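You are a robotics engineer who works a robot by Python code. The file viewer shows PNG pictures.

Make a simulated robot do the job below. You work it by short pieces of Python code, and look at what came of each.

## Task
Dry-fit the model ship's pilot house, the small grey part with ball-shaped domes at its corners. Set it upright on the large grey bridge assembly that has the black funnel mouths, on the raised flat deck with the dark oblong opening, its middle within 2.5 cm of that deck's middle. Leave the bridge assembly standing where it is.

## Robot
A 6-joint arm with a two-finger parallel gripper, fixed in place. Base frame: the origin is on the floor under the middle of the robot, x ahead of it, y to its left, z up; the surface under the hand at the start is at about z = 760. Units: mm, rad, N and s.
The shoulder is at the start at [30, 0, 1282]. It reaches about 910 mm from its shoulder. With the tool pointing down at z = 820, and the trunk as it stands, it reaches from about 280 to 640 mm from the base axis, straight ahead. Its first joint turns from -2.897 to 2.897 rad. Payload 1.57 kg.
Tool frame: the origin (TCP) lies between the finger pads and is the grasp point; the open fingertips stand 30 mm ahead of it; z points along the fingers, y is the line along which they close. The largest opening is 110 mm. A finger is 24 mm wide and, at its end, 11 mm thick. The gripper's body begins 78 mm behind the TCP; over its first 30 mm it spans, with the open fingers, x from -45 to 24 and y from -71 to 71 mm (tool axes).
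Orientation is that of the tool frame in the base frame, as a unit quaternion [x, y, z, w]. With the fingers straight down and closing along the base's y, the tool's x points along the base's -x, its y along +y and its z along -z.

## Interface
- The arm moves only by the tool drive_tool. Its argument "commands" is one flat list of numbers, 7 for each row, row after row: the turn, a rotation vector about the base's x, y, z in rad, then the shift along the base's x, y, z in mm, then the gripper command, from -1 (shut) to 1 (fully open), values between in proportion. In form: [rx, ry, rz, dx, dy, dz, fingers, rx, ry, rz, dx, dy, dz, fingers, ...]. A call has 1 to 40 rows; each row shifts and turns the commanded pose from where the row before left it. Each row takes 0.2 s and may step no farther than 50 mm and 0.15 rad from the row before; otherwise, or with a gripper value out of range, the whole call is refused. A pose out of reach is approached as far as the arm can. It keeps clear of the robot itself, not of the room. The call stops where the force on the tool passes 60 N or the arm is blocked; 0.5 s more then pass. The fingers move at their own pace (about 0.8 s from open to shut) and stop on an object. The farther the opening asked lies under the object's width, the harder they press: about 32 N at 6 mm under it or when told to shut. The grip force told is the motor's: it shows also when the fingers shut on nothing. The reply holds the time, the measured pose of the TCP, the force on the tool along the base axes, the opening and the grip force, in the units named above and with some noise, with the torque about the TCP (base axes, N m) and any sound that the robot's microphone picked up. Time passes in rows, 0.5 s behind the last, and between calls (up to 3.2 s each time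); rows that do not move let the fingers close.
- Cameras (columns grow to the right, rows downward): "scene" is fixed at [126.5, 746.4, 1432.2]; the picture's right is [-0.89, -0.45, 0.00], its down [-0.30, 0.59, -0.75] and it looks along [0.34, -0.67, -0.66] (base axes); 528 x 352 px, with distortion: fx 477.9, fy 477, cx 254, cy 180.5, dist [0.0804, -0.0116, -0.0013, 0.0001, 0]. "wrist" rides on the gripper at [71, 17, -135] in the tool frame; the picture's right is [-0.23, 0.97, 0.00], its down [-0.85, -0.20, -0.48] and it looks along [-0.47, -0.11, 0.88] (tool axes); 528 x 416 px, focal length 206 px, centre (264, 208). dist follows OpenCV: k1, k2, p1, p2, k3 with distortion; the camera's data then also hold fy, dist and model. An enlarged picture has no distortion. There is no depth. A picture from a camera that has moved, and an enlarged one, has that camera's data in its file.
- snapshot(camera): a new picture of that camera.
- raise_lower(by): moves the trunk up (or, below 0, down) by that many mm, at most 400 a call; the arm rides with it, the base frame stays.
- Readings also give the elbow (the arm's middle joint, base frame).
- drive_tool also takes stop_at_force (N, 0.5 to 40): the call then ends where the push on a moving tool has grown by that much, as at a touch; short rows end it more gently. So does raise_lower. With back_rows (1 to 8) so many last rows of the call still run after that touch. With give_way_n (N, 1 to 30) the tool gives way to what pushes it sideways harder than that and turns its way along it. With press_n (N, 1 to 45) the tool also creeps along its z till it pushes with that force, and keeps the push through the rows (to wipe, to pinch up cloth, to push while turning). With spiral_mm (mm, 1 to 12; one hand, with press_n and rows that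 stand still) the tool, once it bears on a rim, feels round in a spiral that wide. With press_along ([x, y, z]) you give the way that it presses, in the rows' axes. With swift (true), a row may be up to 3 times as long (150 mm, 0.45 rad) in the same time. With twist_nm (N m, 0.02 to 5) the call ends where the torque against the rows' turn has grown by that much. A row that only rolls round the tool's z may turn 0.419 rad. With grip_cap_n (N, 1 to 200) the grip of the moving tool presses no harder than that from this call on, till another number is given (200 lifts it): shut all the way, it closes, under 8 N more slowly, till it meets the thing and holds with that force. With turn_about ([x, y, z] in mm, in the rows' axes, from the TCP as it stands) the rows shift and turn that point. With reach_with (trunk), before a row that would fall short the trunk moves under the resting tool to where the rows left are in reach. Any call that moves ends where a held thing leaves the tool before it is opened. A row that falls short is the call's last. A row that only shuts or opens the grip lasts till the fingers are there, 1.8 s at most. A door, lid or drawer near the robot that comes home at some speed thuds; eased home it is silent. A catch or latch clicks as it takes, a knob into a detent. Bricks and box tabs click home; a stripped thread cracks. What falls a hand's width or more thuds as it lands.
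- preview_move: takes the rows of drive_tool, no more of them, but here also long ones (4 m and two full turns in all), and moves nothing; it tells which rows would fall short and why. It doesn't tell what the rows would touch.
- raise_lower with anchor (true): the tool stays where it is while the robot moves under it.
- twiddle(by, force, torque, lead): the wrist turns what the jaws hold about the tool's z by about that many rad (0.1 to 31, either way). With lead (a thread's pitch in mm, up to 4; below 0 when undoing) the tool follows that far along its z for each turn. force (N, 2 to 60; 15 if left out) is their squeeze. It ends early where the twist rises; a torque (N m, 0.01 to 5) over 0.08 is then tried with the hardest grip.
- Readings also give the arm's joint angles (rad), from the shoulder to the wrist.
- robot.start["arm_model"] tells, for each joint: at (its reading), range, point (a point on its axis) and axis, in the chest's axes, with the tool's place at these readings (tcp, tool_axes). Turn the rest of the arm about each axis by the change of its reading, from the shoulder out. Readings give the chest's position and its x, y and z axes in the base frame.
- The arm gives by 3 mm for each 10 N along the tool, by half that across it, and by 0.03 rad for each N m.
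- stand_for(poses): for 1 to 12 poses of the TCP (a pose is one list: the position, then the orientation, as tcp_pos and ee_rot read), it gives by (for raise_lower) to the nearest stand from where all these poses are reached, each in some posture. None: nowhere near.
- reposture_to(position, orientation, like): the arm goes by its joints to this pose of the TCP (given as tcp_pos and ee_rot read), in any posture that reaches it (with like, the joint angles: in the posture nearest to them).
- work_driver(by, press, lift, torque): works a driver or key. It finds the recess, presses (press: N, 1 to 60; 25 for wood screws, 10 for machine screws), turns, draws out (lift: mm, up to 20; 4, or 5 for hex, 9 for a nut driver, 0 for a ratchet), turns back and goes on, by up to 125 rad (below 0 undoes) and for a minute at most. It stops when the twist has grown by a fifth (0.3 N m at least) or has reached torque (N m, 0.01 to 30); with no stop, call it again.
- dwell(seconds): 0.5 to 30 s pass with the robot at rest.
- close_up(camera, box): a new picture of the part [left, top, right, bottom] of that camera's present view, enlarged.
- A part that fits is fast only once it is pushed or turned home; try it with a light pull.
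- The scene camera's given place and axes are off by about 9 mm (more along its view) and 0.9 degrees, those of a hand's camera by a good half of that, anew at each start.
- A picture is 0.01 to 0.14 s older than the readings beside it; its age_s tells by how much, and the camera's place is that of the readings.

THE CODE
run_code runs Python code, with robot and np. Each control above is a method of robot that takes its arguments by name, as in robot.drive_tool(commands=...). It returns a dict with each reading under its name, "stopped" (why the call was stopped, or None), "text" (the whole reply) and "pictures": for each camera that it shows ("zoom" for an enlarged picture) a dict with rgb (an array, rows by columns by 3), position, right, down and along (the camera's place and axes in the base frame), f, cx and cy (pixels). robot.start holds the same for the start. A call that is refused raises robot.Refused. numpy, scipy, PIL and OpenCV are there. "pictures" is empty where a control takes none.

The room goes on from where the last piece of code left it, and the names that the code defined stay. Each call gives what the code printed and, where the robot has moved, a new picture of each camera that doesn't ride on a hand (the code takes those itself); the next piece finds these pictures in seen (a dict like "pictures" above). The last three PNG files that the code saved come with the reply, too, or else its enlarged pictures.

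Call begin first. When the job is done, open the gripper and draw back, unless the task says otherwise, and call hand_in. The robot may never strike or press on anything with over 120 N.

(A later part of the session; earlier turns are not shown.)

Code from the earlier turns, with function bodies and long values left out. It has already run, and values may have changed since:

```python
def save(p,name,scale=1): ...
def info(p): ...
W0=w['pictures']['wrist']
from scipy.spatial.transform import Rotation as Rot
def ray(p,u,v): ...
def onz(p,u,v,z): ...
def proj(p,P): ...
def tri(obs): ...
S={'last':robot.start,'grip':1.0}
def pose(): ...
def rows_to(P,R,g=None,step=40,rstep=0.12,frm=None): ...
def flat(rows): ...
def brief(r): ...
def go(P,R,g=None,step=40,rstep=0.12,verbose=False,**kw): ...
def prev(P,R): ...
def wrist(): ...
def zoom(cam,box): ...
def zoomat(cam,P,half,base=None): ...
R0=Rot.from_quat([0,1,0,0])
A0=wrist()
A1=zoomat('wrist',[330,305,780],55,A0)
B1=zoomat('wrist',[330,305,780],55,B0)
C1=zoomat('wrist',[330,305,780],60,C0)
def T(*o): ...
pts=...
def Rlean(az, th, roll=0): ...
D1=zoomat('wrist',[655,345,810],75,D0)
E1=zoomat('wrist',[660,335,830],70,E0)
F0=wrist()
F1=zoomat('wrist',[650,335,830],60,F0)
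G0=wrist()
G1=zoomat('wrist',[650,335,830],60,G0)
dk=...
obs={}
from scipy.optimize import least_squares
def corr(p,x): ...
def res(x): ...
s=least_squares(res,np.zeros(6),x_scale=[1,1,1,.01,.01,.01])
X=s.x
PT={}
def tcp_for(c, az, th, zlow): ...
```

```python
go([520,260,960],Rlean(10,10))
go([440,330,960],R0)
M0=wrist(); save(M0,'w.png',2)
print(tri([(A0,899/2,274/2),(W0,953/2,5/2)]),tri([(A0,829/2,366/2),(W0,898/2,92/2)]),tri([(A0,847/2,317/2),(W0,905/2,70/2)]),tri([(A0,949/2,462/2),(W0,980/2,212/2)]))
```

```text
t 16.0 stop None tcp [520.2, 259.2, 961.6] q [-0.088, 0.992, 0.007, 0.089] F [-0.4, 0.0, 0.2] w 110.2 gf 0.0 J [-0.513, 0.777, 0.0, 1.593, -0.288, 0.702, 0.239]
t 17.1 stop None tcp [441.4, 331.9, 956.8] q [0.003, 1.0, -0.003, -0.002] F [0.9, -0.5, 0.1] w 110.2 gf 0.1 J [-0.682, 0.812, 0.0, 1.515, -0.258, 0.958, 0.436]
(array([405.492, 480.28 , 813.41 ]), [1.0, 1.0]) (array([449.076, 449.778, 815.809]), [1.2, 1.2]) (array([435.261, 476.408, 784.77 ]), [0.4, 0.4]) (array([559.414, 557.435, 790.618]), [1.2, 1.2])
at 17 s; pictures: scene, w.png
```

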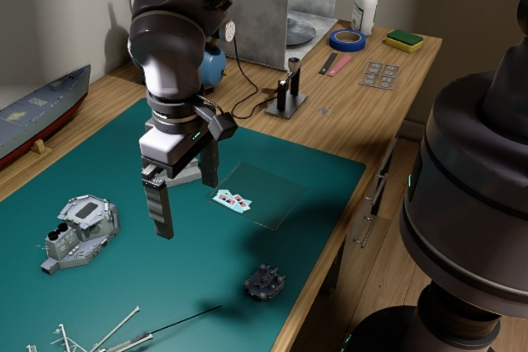

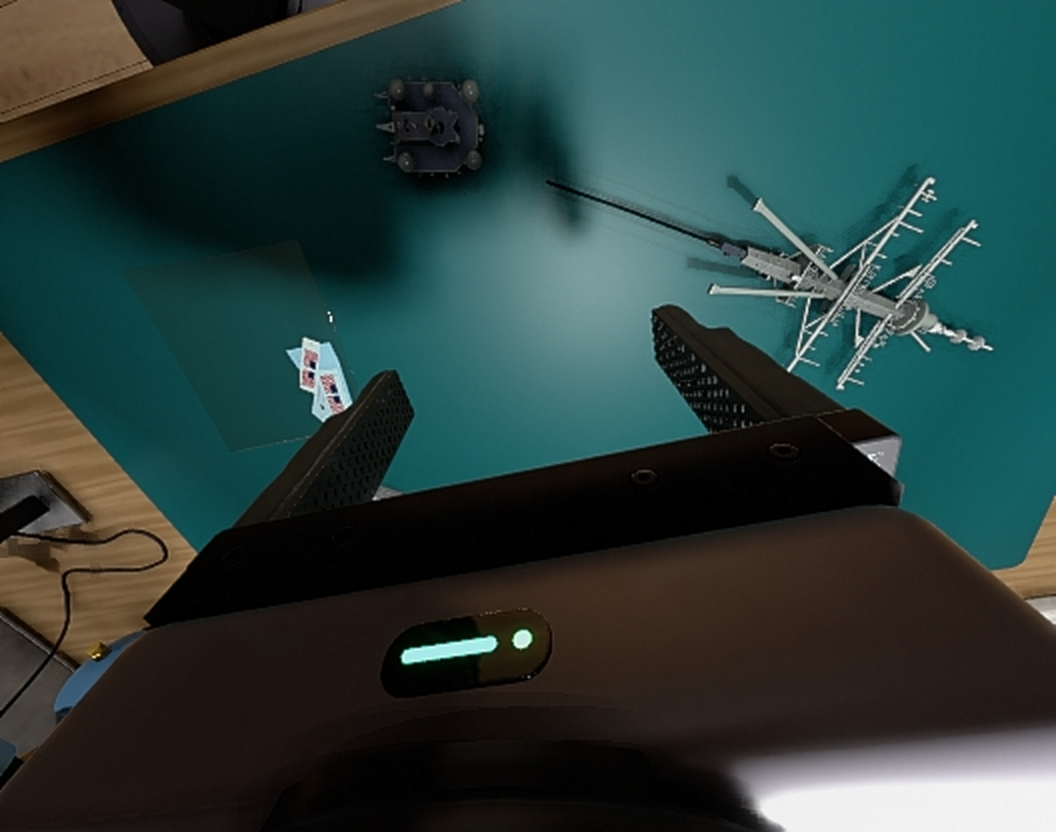

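```python
TH=42
def chain(lst,frm=None):
    rows=[];cur=frm or pose()
    for P,R in lst:
        p,r=cur; rows.append(list((R*r.inv()).as_rotvec())+list(np.array(P)-p)+[S['grip']]); cur=(np.array(P,float),R)
    return rows
Rp=Rlean(-104,TH,180); Pp=tcp_for([318,294.5],-104,TH,766)
Pd=tcp_for([666.3,322],80,TH,813)
path=[(Pp+[0,0,110],Rp),(Pp,Rp),(Pp+[0,0,120],Rp),([350,300,920],Rlean(-150,TH,180)),([400,300,920],Rlean(160,TH,180)),([480,300,920],Rlean(110,TH,180)),([560,300,920],Rlean(80,TH,180)),(Pd+[0,0,50],Rlean(80,TH,180)),(Pd,Rlean(80,TH,180))]
print(robot.preview_move(commands=flat(chain(path)))['text'])
```

```text
every row is in reach
at 17 s; pictures: scene
```

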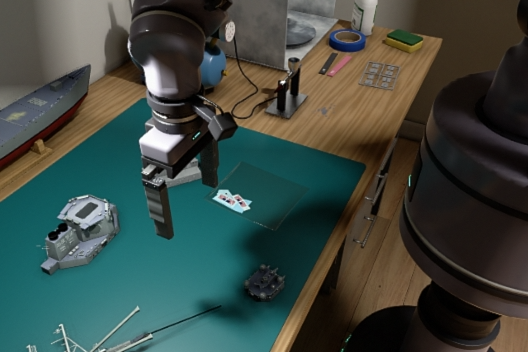

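```python
for az in (85,90):
    Pd=tcp_for([666.3,322],az,TH,813)
    p2=path[:6]+[([560,300,920],Rlean(az,TH,180)),(Pd+[0,0,40],Rlean(az,TH,180)),(Pd,Rlean(az,TH,180))]
    print(az,robot.preview_move(commands=flat(chain(p2)))['text'])
```

```text
85 every row is in reach
90 would fall short: row 9 (row 9: the arm is stretched; short by 17.0 mm and 0.0 rad; the last pose is in reach with the trunk moved by -50.0 mm; with reach_with the robot looks for a place from which the rows are in reach)
at 17 s; pictures: scene
```

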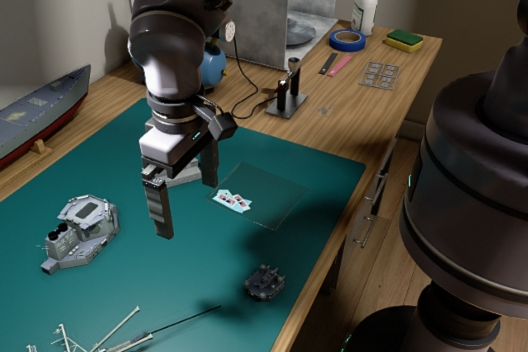

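```python
go(Pp+[0,0,110],Rp,g=0.5)
N0=wrist(); save(N0,'w.png',2)
N1=zoomat('wrist',[318,295,775],60,N0); save(N1,'z1.png',2); print(info(N1))
for k in pts: print(k,proj(corr(N1,X),PT[k])*2)
```

```text
t 20.0 stop None tcp [319.4, 306.2, 908.1] q [-0.577, 0.733, -0.22, -0.285] F [-0.1, -0.6, 0.5] w 82.8 gf 0.1 J [-0.953, 1.133, 0.0, 1.257, -0.787, 1.754, -0.801]
{'position': array([ 313.2,  346.9, 1055.9]), 'right': array([-0.905,  0.398, -0.148]), 'down': array([ 0.422,  0.879, -0.22 ]), 'along': array([ 0.043, -0.262, -0.964]), 'f': 904.2, 'cx': 211.2, 'cy': 150.4, 'age_s': 0.036}
roofFR(-x,+y) [703.807 471.468]
roof_nose1 [623.936 586.181]
roof_nose2 [516.793 609.212]
roof(+x,+y) [408.999 525.252]
roof(+x,-y) [370.889 311.208]
roof_back2 [401.517 280.821]
roof_back1 [623.195 240.033]
roof(-x,-y) [658.98  255.786]
dome1 [631.927 277.459]
dome2 [686.005 555.534]
dome3 [455.747 596.354]
dome4 [399.094 325.352]
topslot [543.3   407.704]
spike [500.193 210.663]
mast tip [453.043 923.267]
at 20 s; pictures: scene, w.png, z1.png
```

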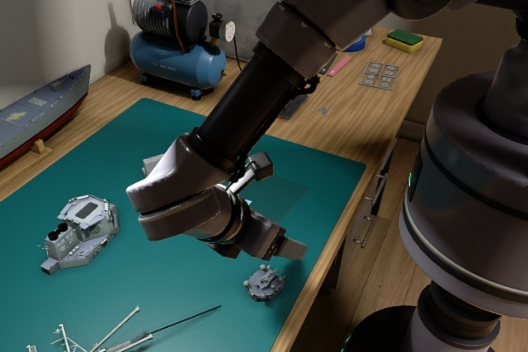

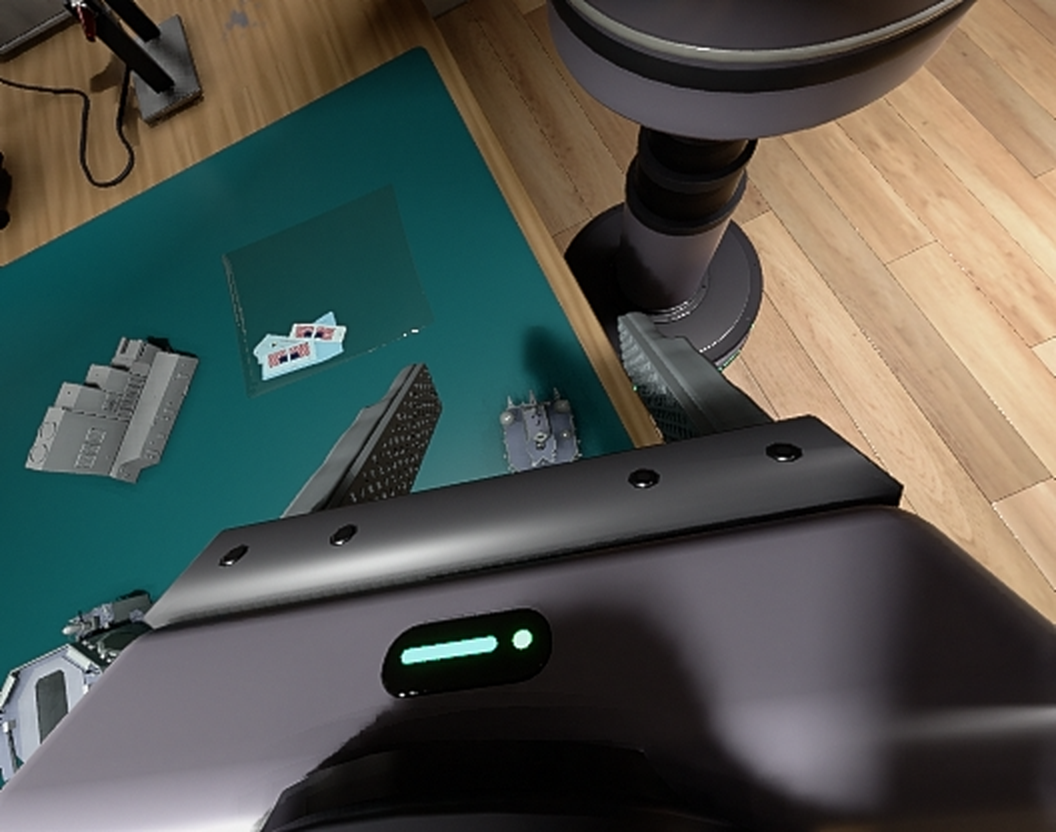

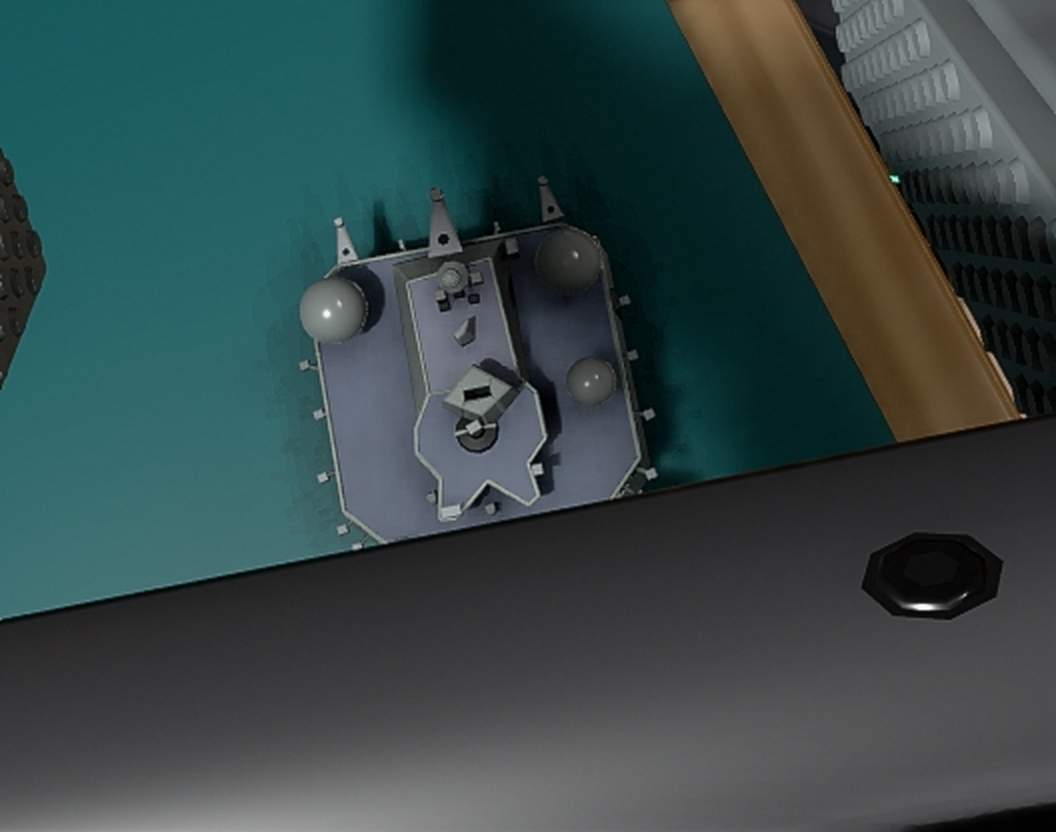

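```python
for k,(u,v) in {'roofFR(-x,+y)':(641,458),'roof(+x,+y)':(342,513),'dome1':(568,261),'dome4':(332,310),'topslot':(477,393),'spike':(436,193),'roof_back2':(338,265),'roof(-x,-y)':(599,239)}.items():
    obs[k].append((N1,u/2,v/2))
def solve():
    global X
    s=least_squares(res,np.zeros(6),x_scale=[1,1,1,.01,.01,.01]); X=s.x; print(X,np.sum(res(np.zeros(6))**2),2*s.cost)
    for k,o in obs.items():
        PT[k],e=tri([(corr(p,X),u,v) for p,u,v in o]); print(k,PT[k],e)
solve()
go(Pp+[5,25,60],Rp)
O0=wrist(); save(O0,'w.png',2)
O1=zoomat('wrist',[323,295,775],60,O0); save(O1,'z1.png',2); print(info(O1))
```

```text
[ 1.185  4.823  0.135 -0.007 -0.003  0.009] 61.49122911974441 18.98008660707904
roofFR(-x,+y) [307.056 315.56  778.101] [1.6, 1.7, 0.1, 0.7]
roof_nose1 [325.447 326.272 778.096] [1.4, 1.5, 0.3]
roof_nose2 [341.935 322.486 777.197] [1.5, 1.6, 0.5]
roof(+x,+y) [352.212 303.615 778.093] [1.7, 1.5, 0.1, 1.0]
roof(+x,-y) [343.486 269.449 777.742] [1.0, 0.8, 0.6]
roof_back2 [337.171 266.983 777.865] [1.5, 1.5, 0.3, 0.8]
roof_back1 [301.983 276.762 777.295] [1.3, 1.5, 0.2]
roof(-x,-y) [298.222 281.592 777.727] [1.2, 1.4, 0.2, 0.6]
dome1 [304.057 284.373 784.35 ] [1.3, 1.5, 0.2, 0.8]
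dome2 [315.006 326.538 784.584] [1.5, 1.5, 0.3]
dome3 [349.    317.518 784.49 ] [1.5, 1.6, 0.4]
dome4 [340.127 275.228 784.393] [1.5, 1.5, 0.2, 1.0]
topslot [325.005 297.974 789.808] [1.4, 1.5, 0.1, 0.8]
spike [317.934 265.34  784.231] [1.3, 1.6, 0.2, 0.8]
mast tip [372.489 361.243 763.877] [1.5, 1.8, 0.4]
fp1 [644.605 313.203 815.148] [0.4, 0.5, 0.3, 1.1]
fp2 [658.446 299.451 815.122] [0.3, 0.7, 0.1, 1.1]
fp3 [678.276 299.61  816.093] [0.4, 0.9, 0.5, 1.4]
fp4 [692.058 313.299 815.419] [0.8, 0.5, 0.4, 1.4]
fp5 [644.535 348.237 815.112] [0.5, 0.4, 0.7, 1.5]
h1 [657.175 309.476 815.843] [0.3, 0.6, 0.3, 1.2]
h2 [660.366 306.492 815.437] [0.5, 0.6, 0.3, 1.3]
h3 [676.087 306.642 815.503] [0.6, 0.3, 0.1, 1.0]
h4 [679.327 309.449 815.234] [0.7, 0.4, 0.4, 1.3]
h5 [679.172 344.423 815.391] [0.5, 0.5, 0.5, 1.2]
h6 [676.49  347.227 815.179] [0.5, 0.3, 0.4, 0.9]
h7 [660.093 346.933 815.543] [0.8, 0.6, 0.5, 1.4]
h8 [657.608 344.278 815.204] [0.5, 0.5, 0.5, 1.2]
boxN [639.624 325.206 818.539] [0.5, 0.4, 0.4, 1.2]
boxF [697.28  325.197 818.639] [0.5, 0.4, 0.3, 1.1]
bulN [647.611 295.445 818.651] [0.1, 0.5, 0.4, 1.0]
bulF [689.535 295.673 818.898] [0.6, 0.3, 0.4, 1.1]
wingF [700.933 364.352 816.49 ] [1.0, 0.6, 0.4, 1.4]
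t 20.9 stop None tcp [325.9, 330.6, 855.9] q [-0.573, 0.737, -0.22, -0.283] F [0.0, -0.4, -0.3] w 82.8 gf 0.2 J [-0.969, 1.318, 0.0, 1.033, -0.801, 1.806, -0.815]
{'position': array([ 318.3,  371.3, 1003.9]), 'right': array([-0.903,  0.403, -0.151]), 'down': array([ 0.428,  0.878, -0.216]), 'along': array([ 0.045, -0.26 , -0.965]), 'f': 904.7, 'cx': 265.3, 'cy': 265.9, 'age_s': 0.055}
at 21 s; pictures: scene, w.png, z1.png
```

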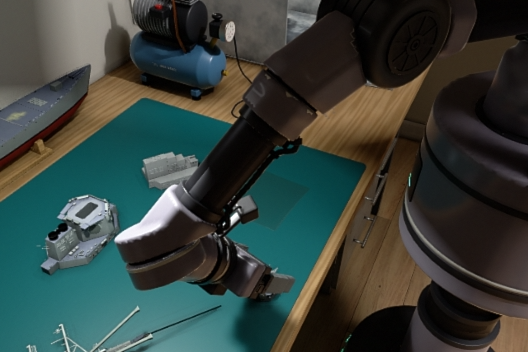

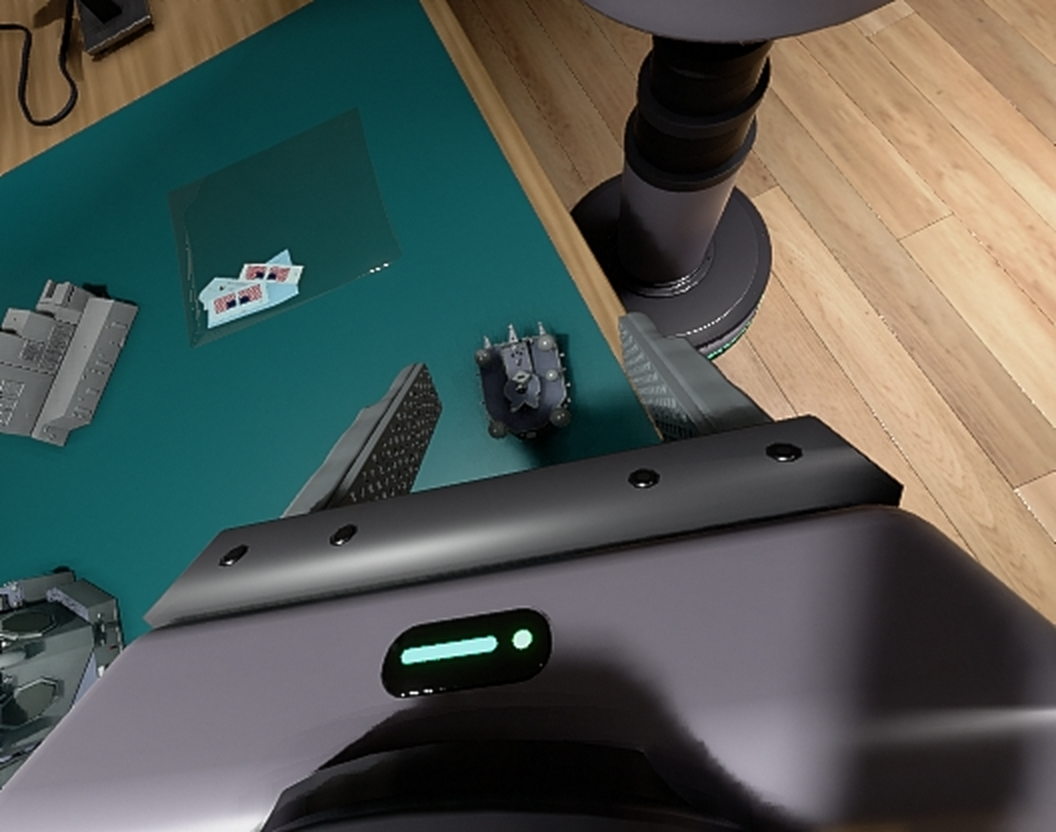

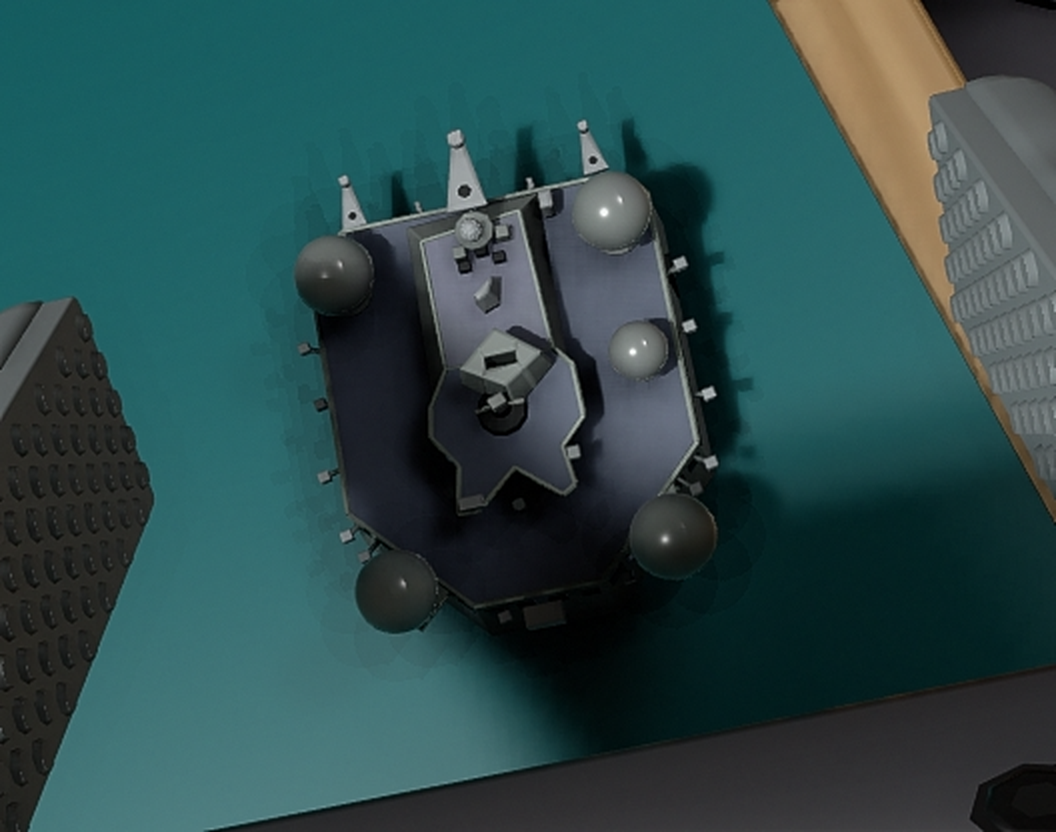

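```python
for k,(u,v) in {'roofFR(-x,+y)':(698,443),'roof(+x,+y)':(346,513),'dome1':(612,211),'dome4':(334,275),'dome2':(674,535),'dome3':(397,591),'topslot':(499,358),'spike':(456,137),'roof_nose2':(476,608)}.items():
    obs[k].append((O1,u/2,v/2))
Lz=zoom('wrist',[170,160,258,229]); save(Lz,'z1.png',2)
Rz=zoom('wrist',[280,140,368,209]); save(Rz,'z2.png',2)
p,r=pose()
Mt=r.inv().as_matrix()@np.array([O0['right'],O0['down'],O0['along']]).T; print(Mt, r.inv().apply(O0['position']-p))
def toolcam(q):
    c=dict(q); c['position']=np.array([71,17,-135.]); c['right'],c['down'],c['along']=Mt.T; return c
for s_ in (-1,1):
    for x in (12,-12):
        print(s_,x,proj(corr(toolcam(Lz if s_<0 else Rz),X),[x,s_*41.4,30])*2)
```

```text
[[-0.226 -0.855 -0.467]
 [ 0.974 -0.198 -0.108]
 [ 0.    -0.479  0.878]] [  71.136   17.405 -135.111]
-1 12 [513.793 263.846]
-1 -12 [623.724 547.627]
1 12 [333.722 237.6  ]
1 -12 [377.773 552.727]
at 21 s; pictures: z1.png, z2.png
```

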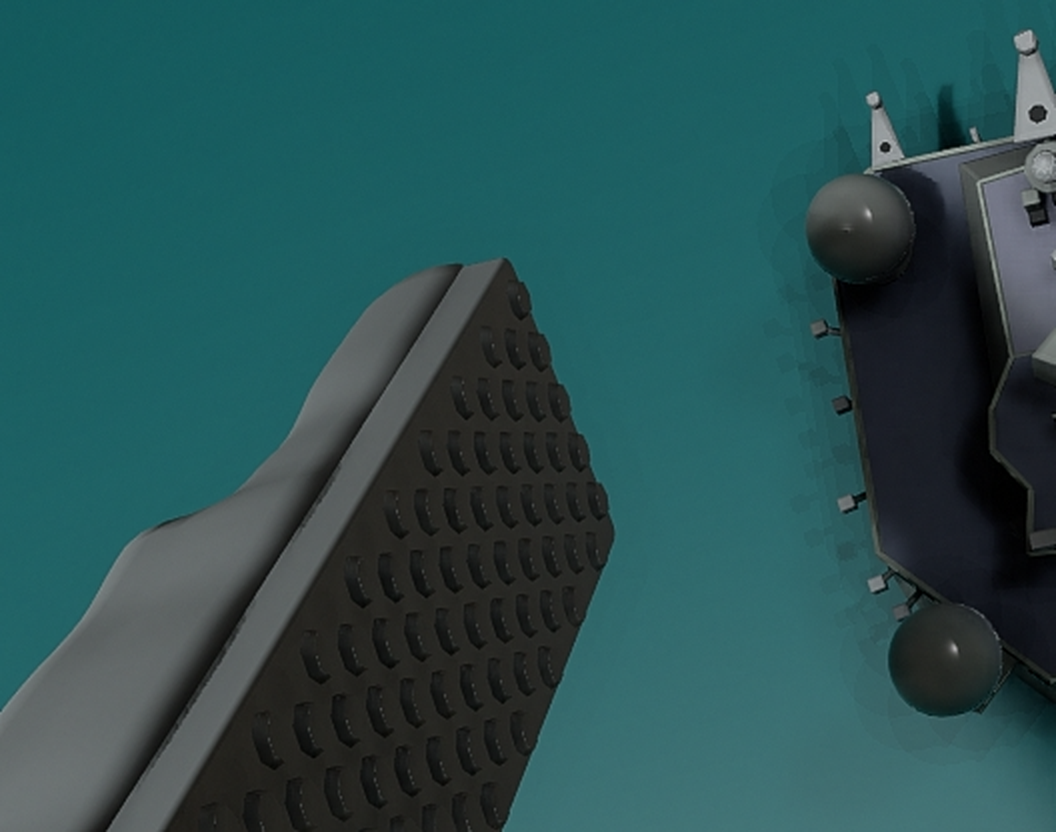

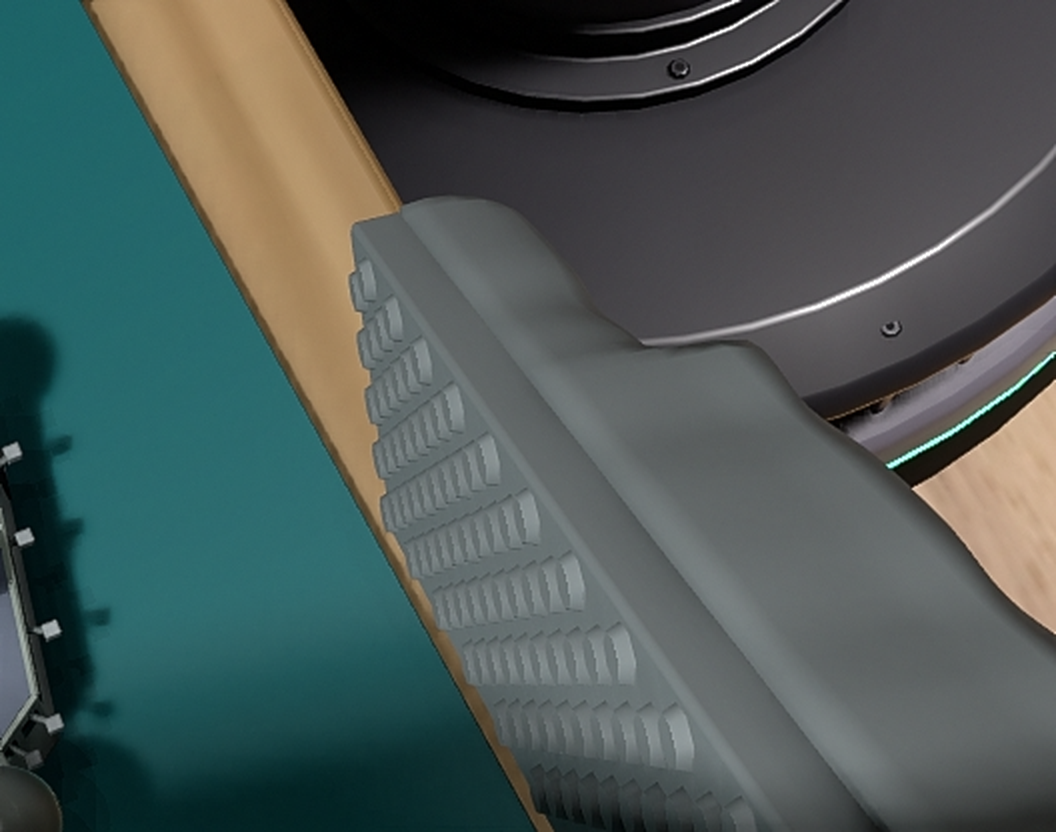

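```python
res0=res
fo=[(toolcam(Lz),[12,-42.4,30],(507,256)),(toolcam(Lz),[-12,-42.4,30],(616,535)),(toolcam(Rz),[12,42.4,30],(352,222)),(toolcam(Rz),[-12,42.4,30],(395,540))]
def res(x):
    o=[]
    for c,P,uv in fo: o+=list((proj(corr(c,x),P)-np.array(uv)/2)/c['f']*190/1.0)
    return np.r_[res0(x),o]
solve()
hc=(PT['roofFR(-x,+y)']+PT['roof(+x,+y)']+PT['roof(+x,-y)']+PT['roof(-x,-y)'])/4
nose=(PT['roof_nose1']+PT['roof_nose2'])/2; back=(PT['roof_back1']+PT['roof_back2'])/2
print(hc,(nose+back)/2,np.degrees(np.arctan2(*(nose-back)[[1,0]])))
```

```text
[ 0.857  5.633  0.199 -0.006 -0.002  0.01 ] 319.49099689553475 20.202481265884316
roofFR(-x,+y) [307.507 315.643 777.262] [2.0, 1.3, 0.0, 0.7, 0.4]
roof_nose1 [325.916 325.963 778.435] [1.4, 1.5, 0.3]
roof_nose2 [342.458 322.423 776.775] [1.7, 1.5, 0.5, 0.4]
roof(+x,+y) [352.784 303.57  777.472] [1.9, 1.2, 0.1, 1.0, 0.3]
roof(+x,-y) [343.947 269.133 777.988] [1.0, 0.8, 0.6]
roof_back2 [337.695 266.795 777.463] [1.7, 1.2, 0.2, 0.7]
roof_back1 [302.437 276.459 777.6  ] [1.3, 1.4, 0.2]
roof(-x,-y) [298.662 281.455 777.377] [1.4, 1.1, 0.1, 0.5]
dome1 [304.451 284.32  783.483] [1.6, 1.2, 0.1, 0.8, 0.5]
dome2 [315.523 326.591 783.905] [1.7, 1.2, 0.3, 0.5]
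dome3 [349.707 317.531 783.725] [1.8, 1.3, 0.3, 0.5]
dome4 [340.679 275.107 783.538] [1.8, 1.2, 0.1, 1.0, 0.4]
topslot [325.52  297.918 789.215] [1.7, 1.1, 0.0, 0.8, 0.2]
spike [318.37  265.182 783.484] [1.6, 1.3, 0.2, 0.8, 0.4]
mast tip [372.961 360.934 764.198] [1.5, 1.7, 0.4]
fp1 [644.872 313.009 815.777] [0.4, 0.6, 0.2, 1.1]
fp2 [658.699 299.269 815.738] [0.3, 0.8, 0.0, 1.0]
fp3 [678.507 299.427 816.696] [0.4, 1.0, 0.4, 1.4]
fp4 [692.274 313.103 816.017] [0.8, 0.5, 0.3, 1.4]
fp5 [644.801 348.012 815.75 ] [0.5, 0.5, 0.6, 1.4]
h1 [657.429 309.285 816.463] [0.3, 0.7, 0.2, 1.1]
h2 [660.616 306.303 816.054] [0.4, 0.7, 0.2, 1.2]
h3 [676.32  306.453 816.11 ] [0.6, 0.4, 0.1, 0.9]
h4 [679.556 309.257 815.839] [0.7, 0.5, 0.3, 1.3]
h5 [679.403 344.199 816.004] [0.5, 0.5, 0.4, 1.2]
h6 [676.724 347.    815.795] [0.5, 0.3, 0.3, 0.9]
h7 [660.344 346.708 816.171] [0.8, 0.6, 0.3, 1.4]
h8 [657.861 344.055 815.832] [0.5, 0.5, 0.4, 1.1]
boxN [639.897 324.999 819.174] [0.5, 0.5, 0.3, 1.2]
boxF [697.492 324.987 819.235] [0.5, 0.5, 0.2, 1.1]
bulN [647.877 295.266 819.271] [0.1, 0.6, 0.2, 0.9]
bulF [689.755 295.492 819.493] [0.6, 0.4, 0.3, 1.1]
wingF [701.144 364.108 817.091] [1.0, 0.6, 0.3, 1.4]
[325.725 292.45  777.525] [327.127 297.91  777.568] 74.96307366904274
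at 21 s; pictures: none, as the robot has not moved
```

```python
AZ=-104.5
Rp=Rlean(AZ,TH,180); Pp=tcp_for([326.5,295.5],AZ,TH,762)
print(Pp)
go(Pp+[0,0,35],Rp)
r=go(Pp+[0,0,10],Rp,step=8,stop_at_force=4)
r=robot.drive_tool(commands=flat([[0,0,0,0,0,0,0.5]]*2)); S['last']=r; brief(r)
O2=wrist(); O3=zoom('wrist',[190,120,350,246]); save(O3,'z1.png',2)
```

```text
[329.523 307.189 792.324]
t 21.6 stop None tcp [329.0, 307.4, 827.0] q [-0.571, 0.738, -0.22, -0.284] F [-0.9, 0.0, 0.9] w 82.8 gf 0.0 J [-0.937, 1.34, 0.0, 1.094, -0.764, 1.689, -0.757]
t 22.9 stop None tcp [329.6, 306.2, 802.0] q [-0.569, 0.74, -0.219, -0.285] F [0.3, -0.1, -0.1] w 82.8 gf 0.0 J [-0.937, 1.407, 0.0, 1.038, -0.761, 1.677, -0.75]
t 23.4 stop None tcp [329.7, 306.3, 802.3] q [-0.571, 0.739, -0.22, -0.283] F [-0.4, -0.4, 0.2] w 82.8 gf 0.1 J [-0.937, 1.405, 0.0, 1.04, -0.761, 1.674, -0.749]
at 23 s; pictures: scene, z1.png
```

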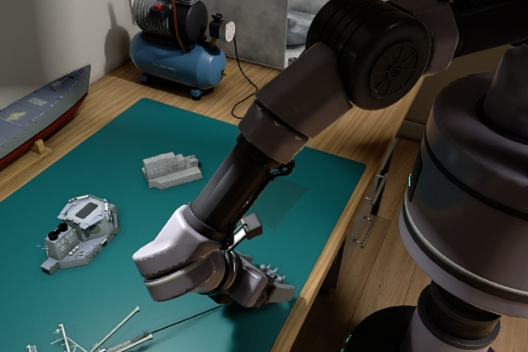

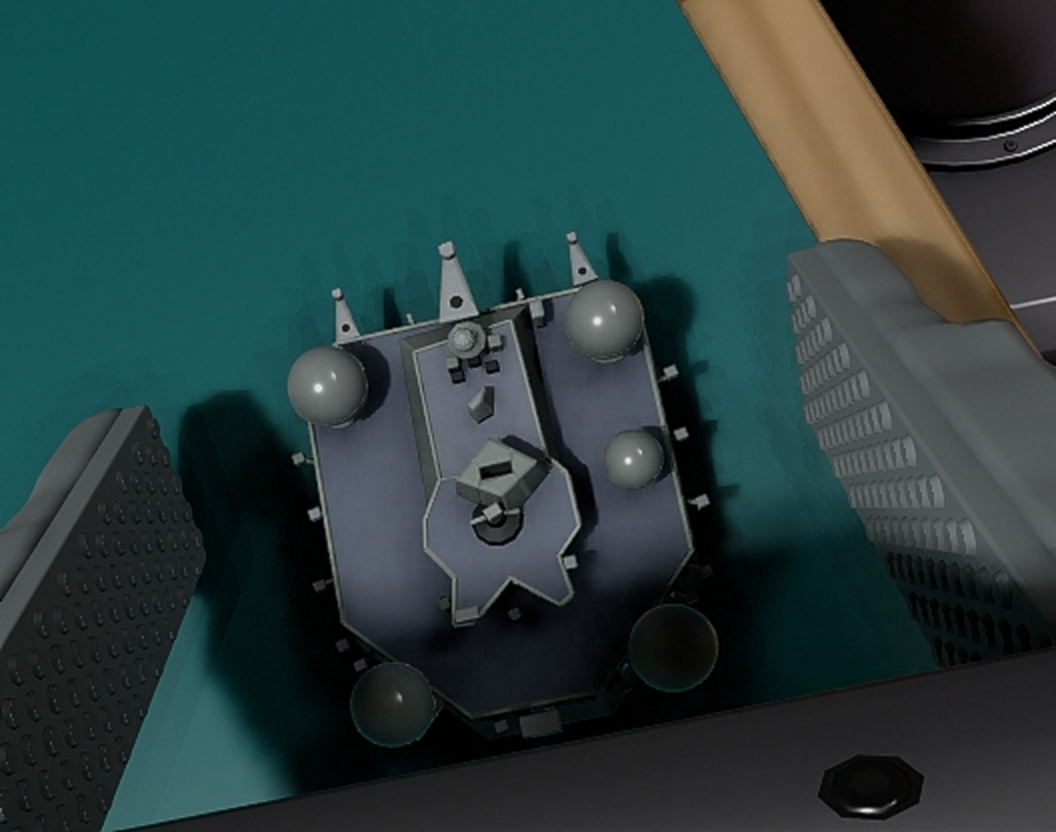

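```python
r=robot.drive_tool(commands=flat([[0,0,0,0,0,-1.5,0.5]]*11),stop_at_force=2.5); S['last']=r; print(r['text'])
```

```text
time: 25.5
tcp_pos: [329.8, 307.2, 792.8]
ee_rot: [-0.571, 0.739, -0.219, -0.284]
wrist_force: [-0.8, -1.0, 1.3]
ft_torque: [-0.02, 0.0, 0.06]
width: 82.8
finger_force: 0.2
joint angles: [-0.937, 1.431, 0.0, 1.016, -0.759, 1.674, -0.749]
elbow: [234.7, 276.5, 1197.4]
joints allow a turn about the tool's z of: [3.665, -2.269]
trunk travel left (down, up): [-175.0, 415.0]
chest position: [-0.4, 0.0, 1182.3]
chest axes: [[1.0, 0.0, 0.0], [0.0, 1.0, 0.0], [0.0, 0.0, 1.0]]
stopped in row 8: the force on the tool changed by as much as was asked; the commanded pose now lies on the row's line, as far along as the tool got
at 25 s; pictures: scene
```

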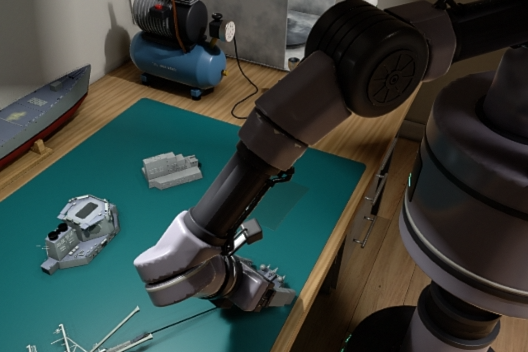

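```python
go([329.0,305.0,798.3],Rp)
r=robot.drive_tool(commands=flat([[0,0,0,0,0,0,0.15]]*3),grip_cap_n=12); S['last']=r; brief(r)
r=robot.drive_tool(commands=flat([[0,0,0,0,0,0,-1]]*6),grip_cap_n=12); S['last']=r; S['grip']=-1; print(r['text'])
GP,GR=pose()
O4=zoom('wrist',[190,120,350,246]); save(O4,'z1.png',2)
```

```text
t 25.9 stop None tcp [329.0, 304.9, 797.7] q [-0.571, 0.739, -0.218, -0.283] F [0.7, -0.2, 0.3] w 82.8 gf 0.0 J [-0.935, 1.41, 0.0, 1.045, -0.756, 1.66, -0.742]
t 28.4 stop None tcp [328.5, 304.7, 798.2] q [-0.571, 0.739, -0.218, -0.283] F [-0.6, -0.4, 0.2] w 68.0 gf 0.0 J [-0.935, 1.407, 0.0, 1.049, -0.756, 1.66, -0.74]
time: 31.3
tcp_pos: [328.5, 304.7, 798.1]
ee_rot: [-0.571, 0.739, -0.218, -0.283]
wrist_force: [-0.1, -0.3, -0.3]
mean force: [-0.24, 0.02, 0.11]
ft_torque: [0.0, 0.03, -0.04]
width: 47.5
finger_force: 9.6
joint angles: [-0.935, 1.407, 0.0, 1.049, -0.756, 1.66, -0.74]
elbow: [234.9, 276.5, 1201.8]
joints allow a turn about the tool's z of: [3.665, -2.269]
trunk travel left (down, up): [-175.0, 415.0]
chest position: [-0.4, 0.0, 1182.3]
chest axes: [[1.0, 0.0, 0.0], [0.0, 1.0, 0.0], [0.0, 0.0, 1.0]]
at 31 s; pictures: scene, z1.png
```

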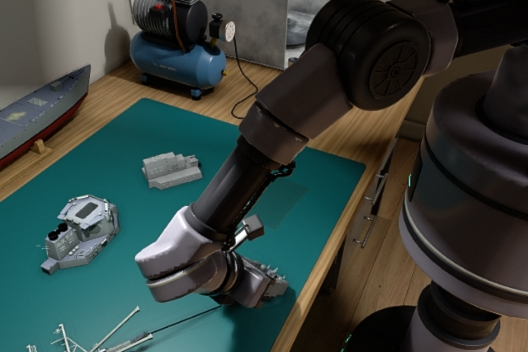

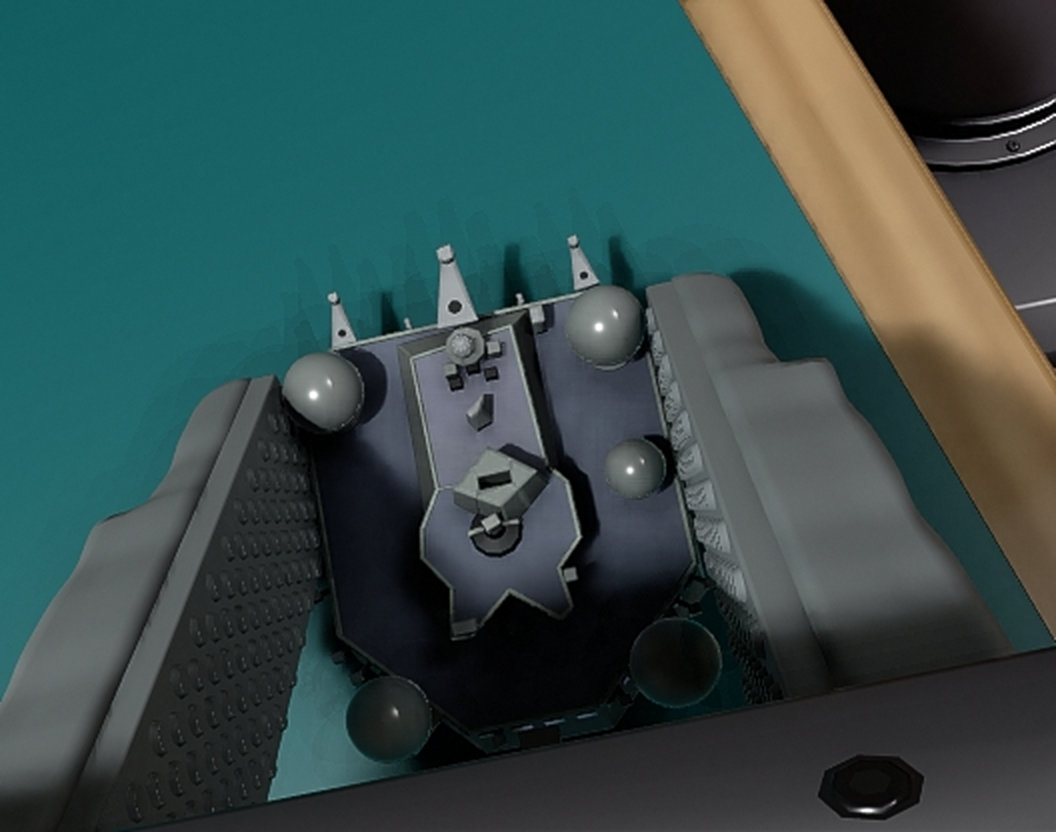

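```python
go(GP+[0,0,15],Rp,step=4)
O5=zoom('wrist',[190,120,350,246]); save(O5,'z1.png',2)
go(GP+[0,0,110],Rp,step=15)
O6=zoom('wrist',[190,120,350,246]); save(O6,'z2.png',2)
```

```text
t 32.6 stop None tcp [330.2, 304.9, 815.5] q [-0.571, 0.739, -0.219, -0.282] F [0.6, 0.0, 0.1] w 47.5 gf 9.9 J [-0.935, 1.365, 0.0, 1.087, -0.759, 1.665, -0.745]
t 34.4 stop None tcp [328.3, 303.7, 907.0] q [-0.573, 0.737, -0.22, -0.282] F [0.1, -0.2, 0.0] w 47.5 gf 9.9 J [-0.939, 1.14, 0.0, 1.243, -0.796, 1.752, -0.803]
at 34 s; pictures: scene, z1.png, z2.png
```

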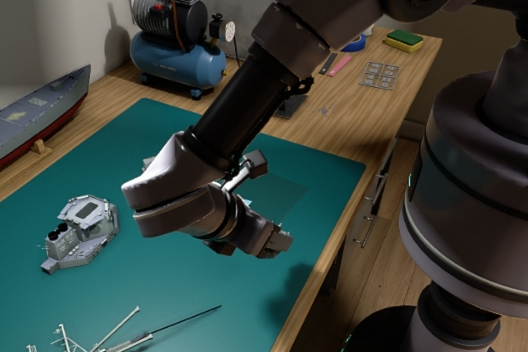

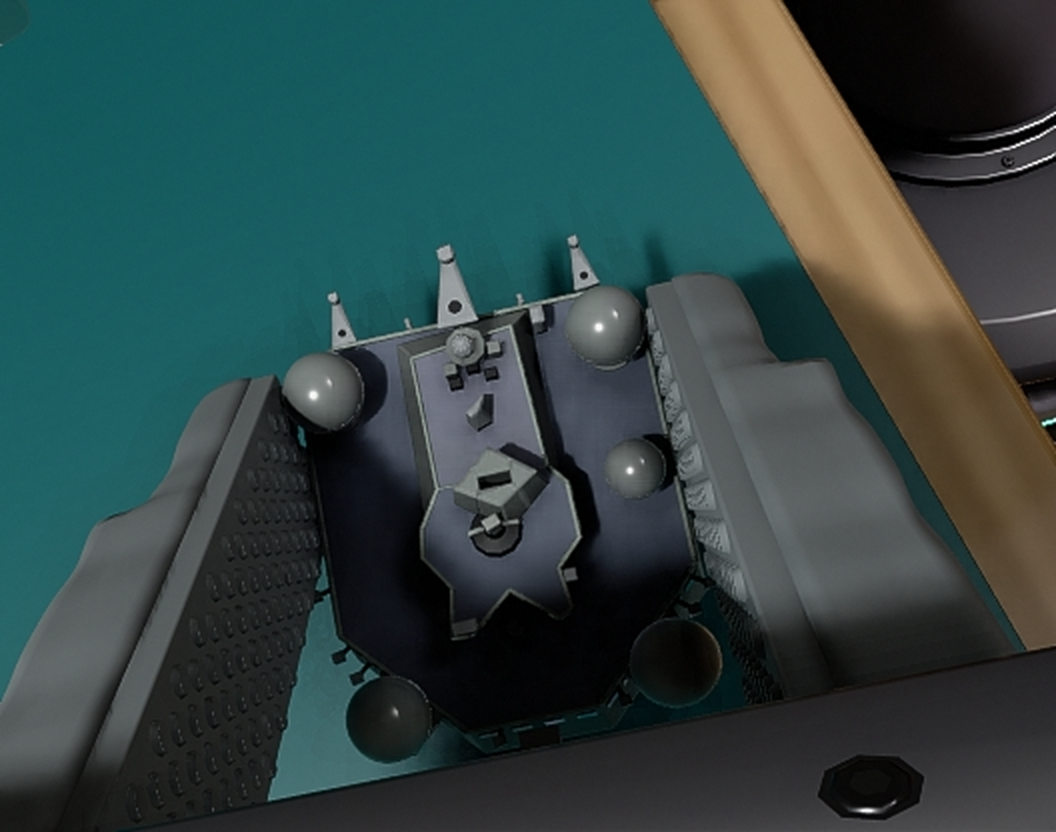

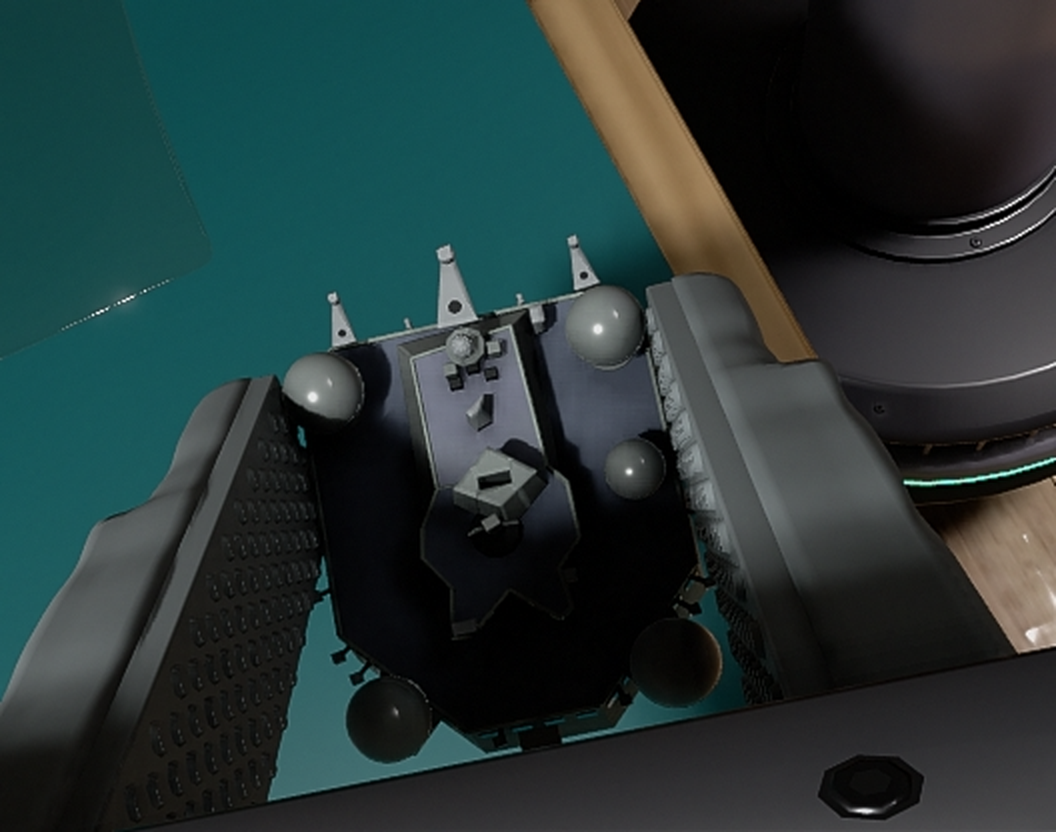

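```python
for P,az in [([350,300,915],-150),([400,300,915],160),([480,300,915],115),([540,290,915],90)]:
    r=go(P,Rlean(az,TH,180),step=25,rstep=0.08)
    if r['stopped']: break
O7=zoom('wrist',[190,120,350,246]); save(O7,'z2.png',2)
```

```text
t 37.1 stop None tcp [350.2, 299.9, 915.5] q [-0.24, 0.902, -0.093, -0.346] F [-0.1, 0.1, -0.2] w 47.5 gf 9.4 J [-0.691, 1.199, 0.0, 1.075, -0.518, 1.943, -0.501]
t 39.9 stop None tcp [398.5, 300.5, 914.0] q [0.162, 0.92, 0.063, -0.353] F [-0.9, -0.3, -0.1] w 47.5 gf 9.8 J [-0.438, 1.134, 0.0, 1.222, 0.009, 1.648, 0.038]
t 42.7 stop None tcp [479.9, 298.7, 917.0] q [0.499, 0.788, 0.193, -0.303] F [-0.3, -0.9, 0.3] w 47.5 gf 10.1 J [-0.283, 1.047, 0.0, 1.421, 0.555, 1.208, 0.464]
t 44.8 stop None tcp [541.4, 290.2, 914.3] q [0.661, 0.66, 0.253, -0.252] F [0.8, 0.0, -0.2] w 47.5 gf 9.7 J [-0.248, 1.021, 0.0, 1.494, 0.888, 0.929, 0.675]
at 45 s; pictures: scene, z2.png
```

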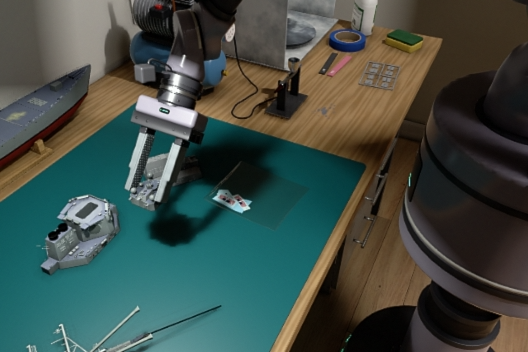

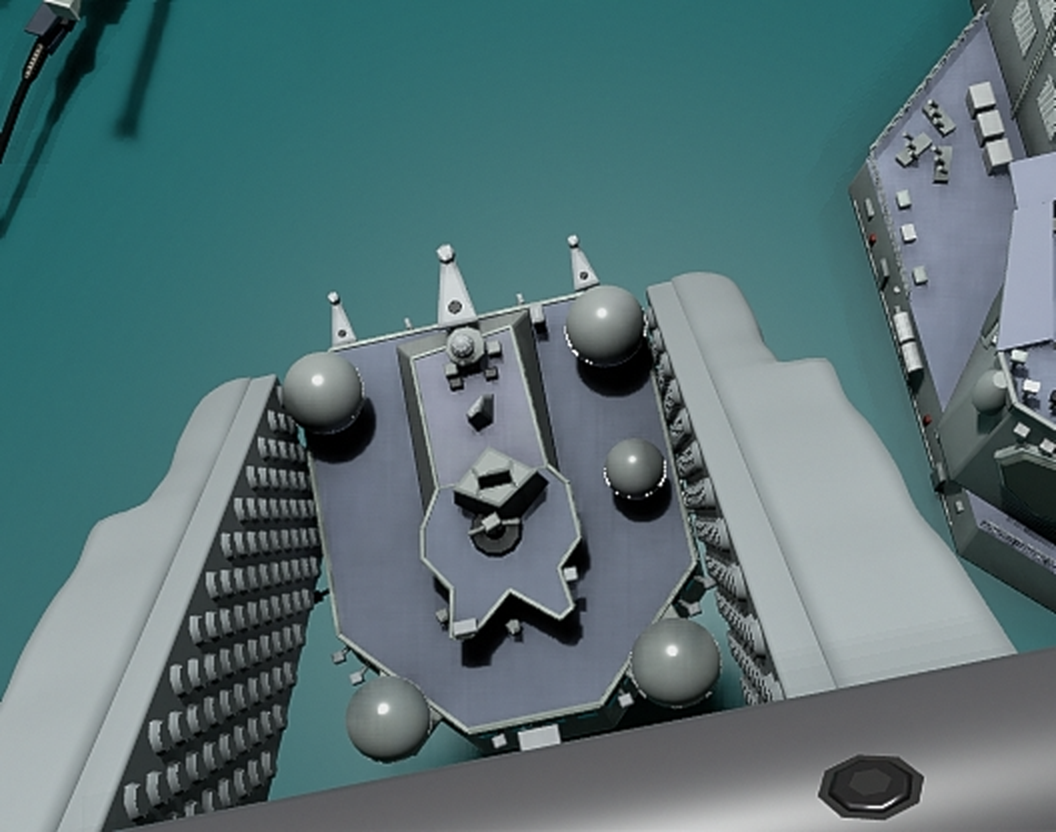

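```python
r=robot.raise_lower(by=-120,anchor=True); S['last']=r; print(r['text'])
Rd=Rlean(90,TH,180)
go([590,290,905],Rd,step=20)
Q0=wrist(); save(Q0,'w.png',2)
Q1=zoomat('wrist',[668,325,816],60,Q0); save(Q1,'z1.png',2)
for k in dk: print(k,proj(corr(Q1,X),PT[k])*2)
```

```text
time: 47.2
tcp_pos: [541.2, 289.9, 914.7]
ee_rot: [0.661, 0.66, 0.253, -0.252]
wrist_force: [0.0, -0.5, 0.1]
ft_torque: [0.04, 0.02, 0.03]
width: 47.5
finger_force: 10.5
joint angles: [-0.246, 0.778, 0.0, 1.525, 0.688, 1.054, 0.881]
elbow: [287.0, 65.4, 1278.0]
trunk travel left (down, up): [-55.0, 535.0]
chest position: [-0.4, -0.4, 1062.3]
chest axes: [[1.0, 0.0, 0.0], [0.0, 1.0, 0.0], [0.0, 0.0, 1.0]]
t 48.3 stop None tcp [588.8, 291.7, 907.8] q [0.661, 0.66, 0.253, -0.252] F [-0.2, 0.5, -0.5] w 47.5 gf 9.5 J [-0.227, 0.916, 0.0, 1.272, 0.583, 1.152, 0.953]
fp1 [373.109 477.979]
fp2 [504.618 553.193]
fp3 [660.773 517.1  ]
fp4 [737.855 396.774]
fp5 [311.047 240.616]
h1 [476.082 481.951]
h2 [505.883 498.788]
h3 [627.415 471.256]
h4 [646.226 446.348]
h5 [573.486 205.315]
h6 [547.598 192.087]
h7 [427.168 221.272]
h8 [413.401 244.159]
boxN [316.524 394.571]
boxF [759.869 294.656]
bulN [432.587 593.67 ]
bulF [766.026 521.016]
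wingF [698.236  31.94 ]
at 48 s; pictures: scene, w.png, z1.png
```

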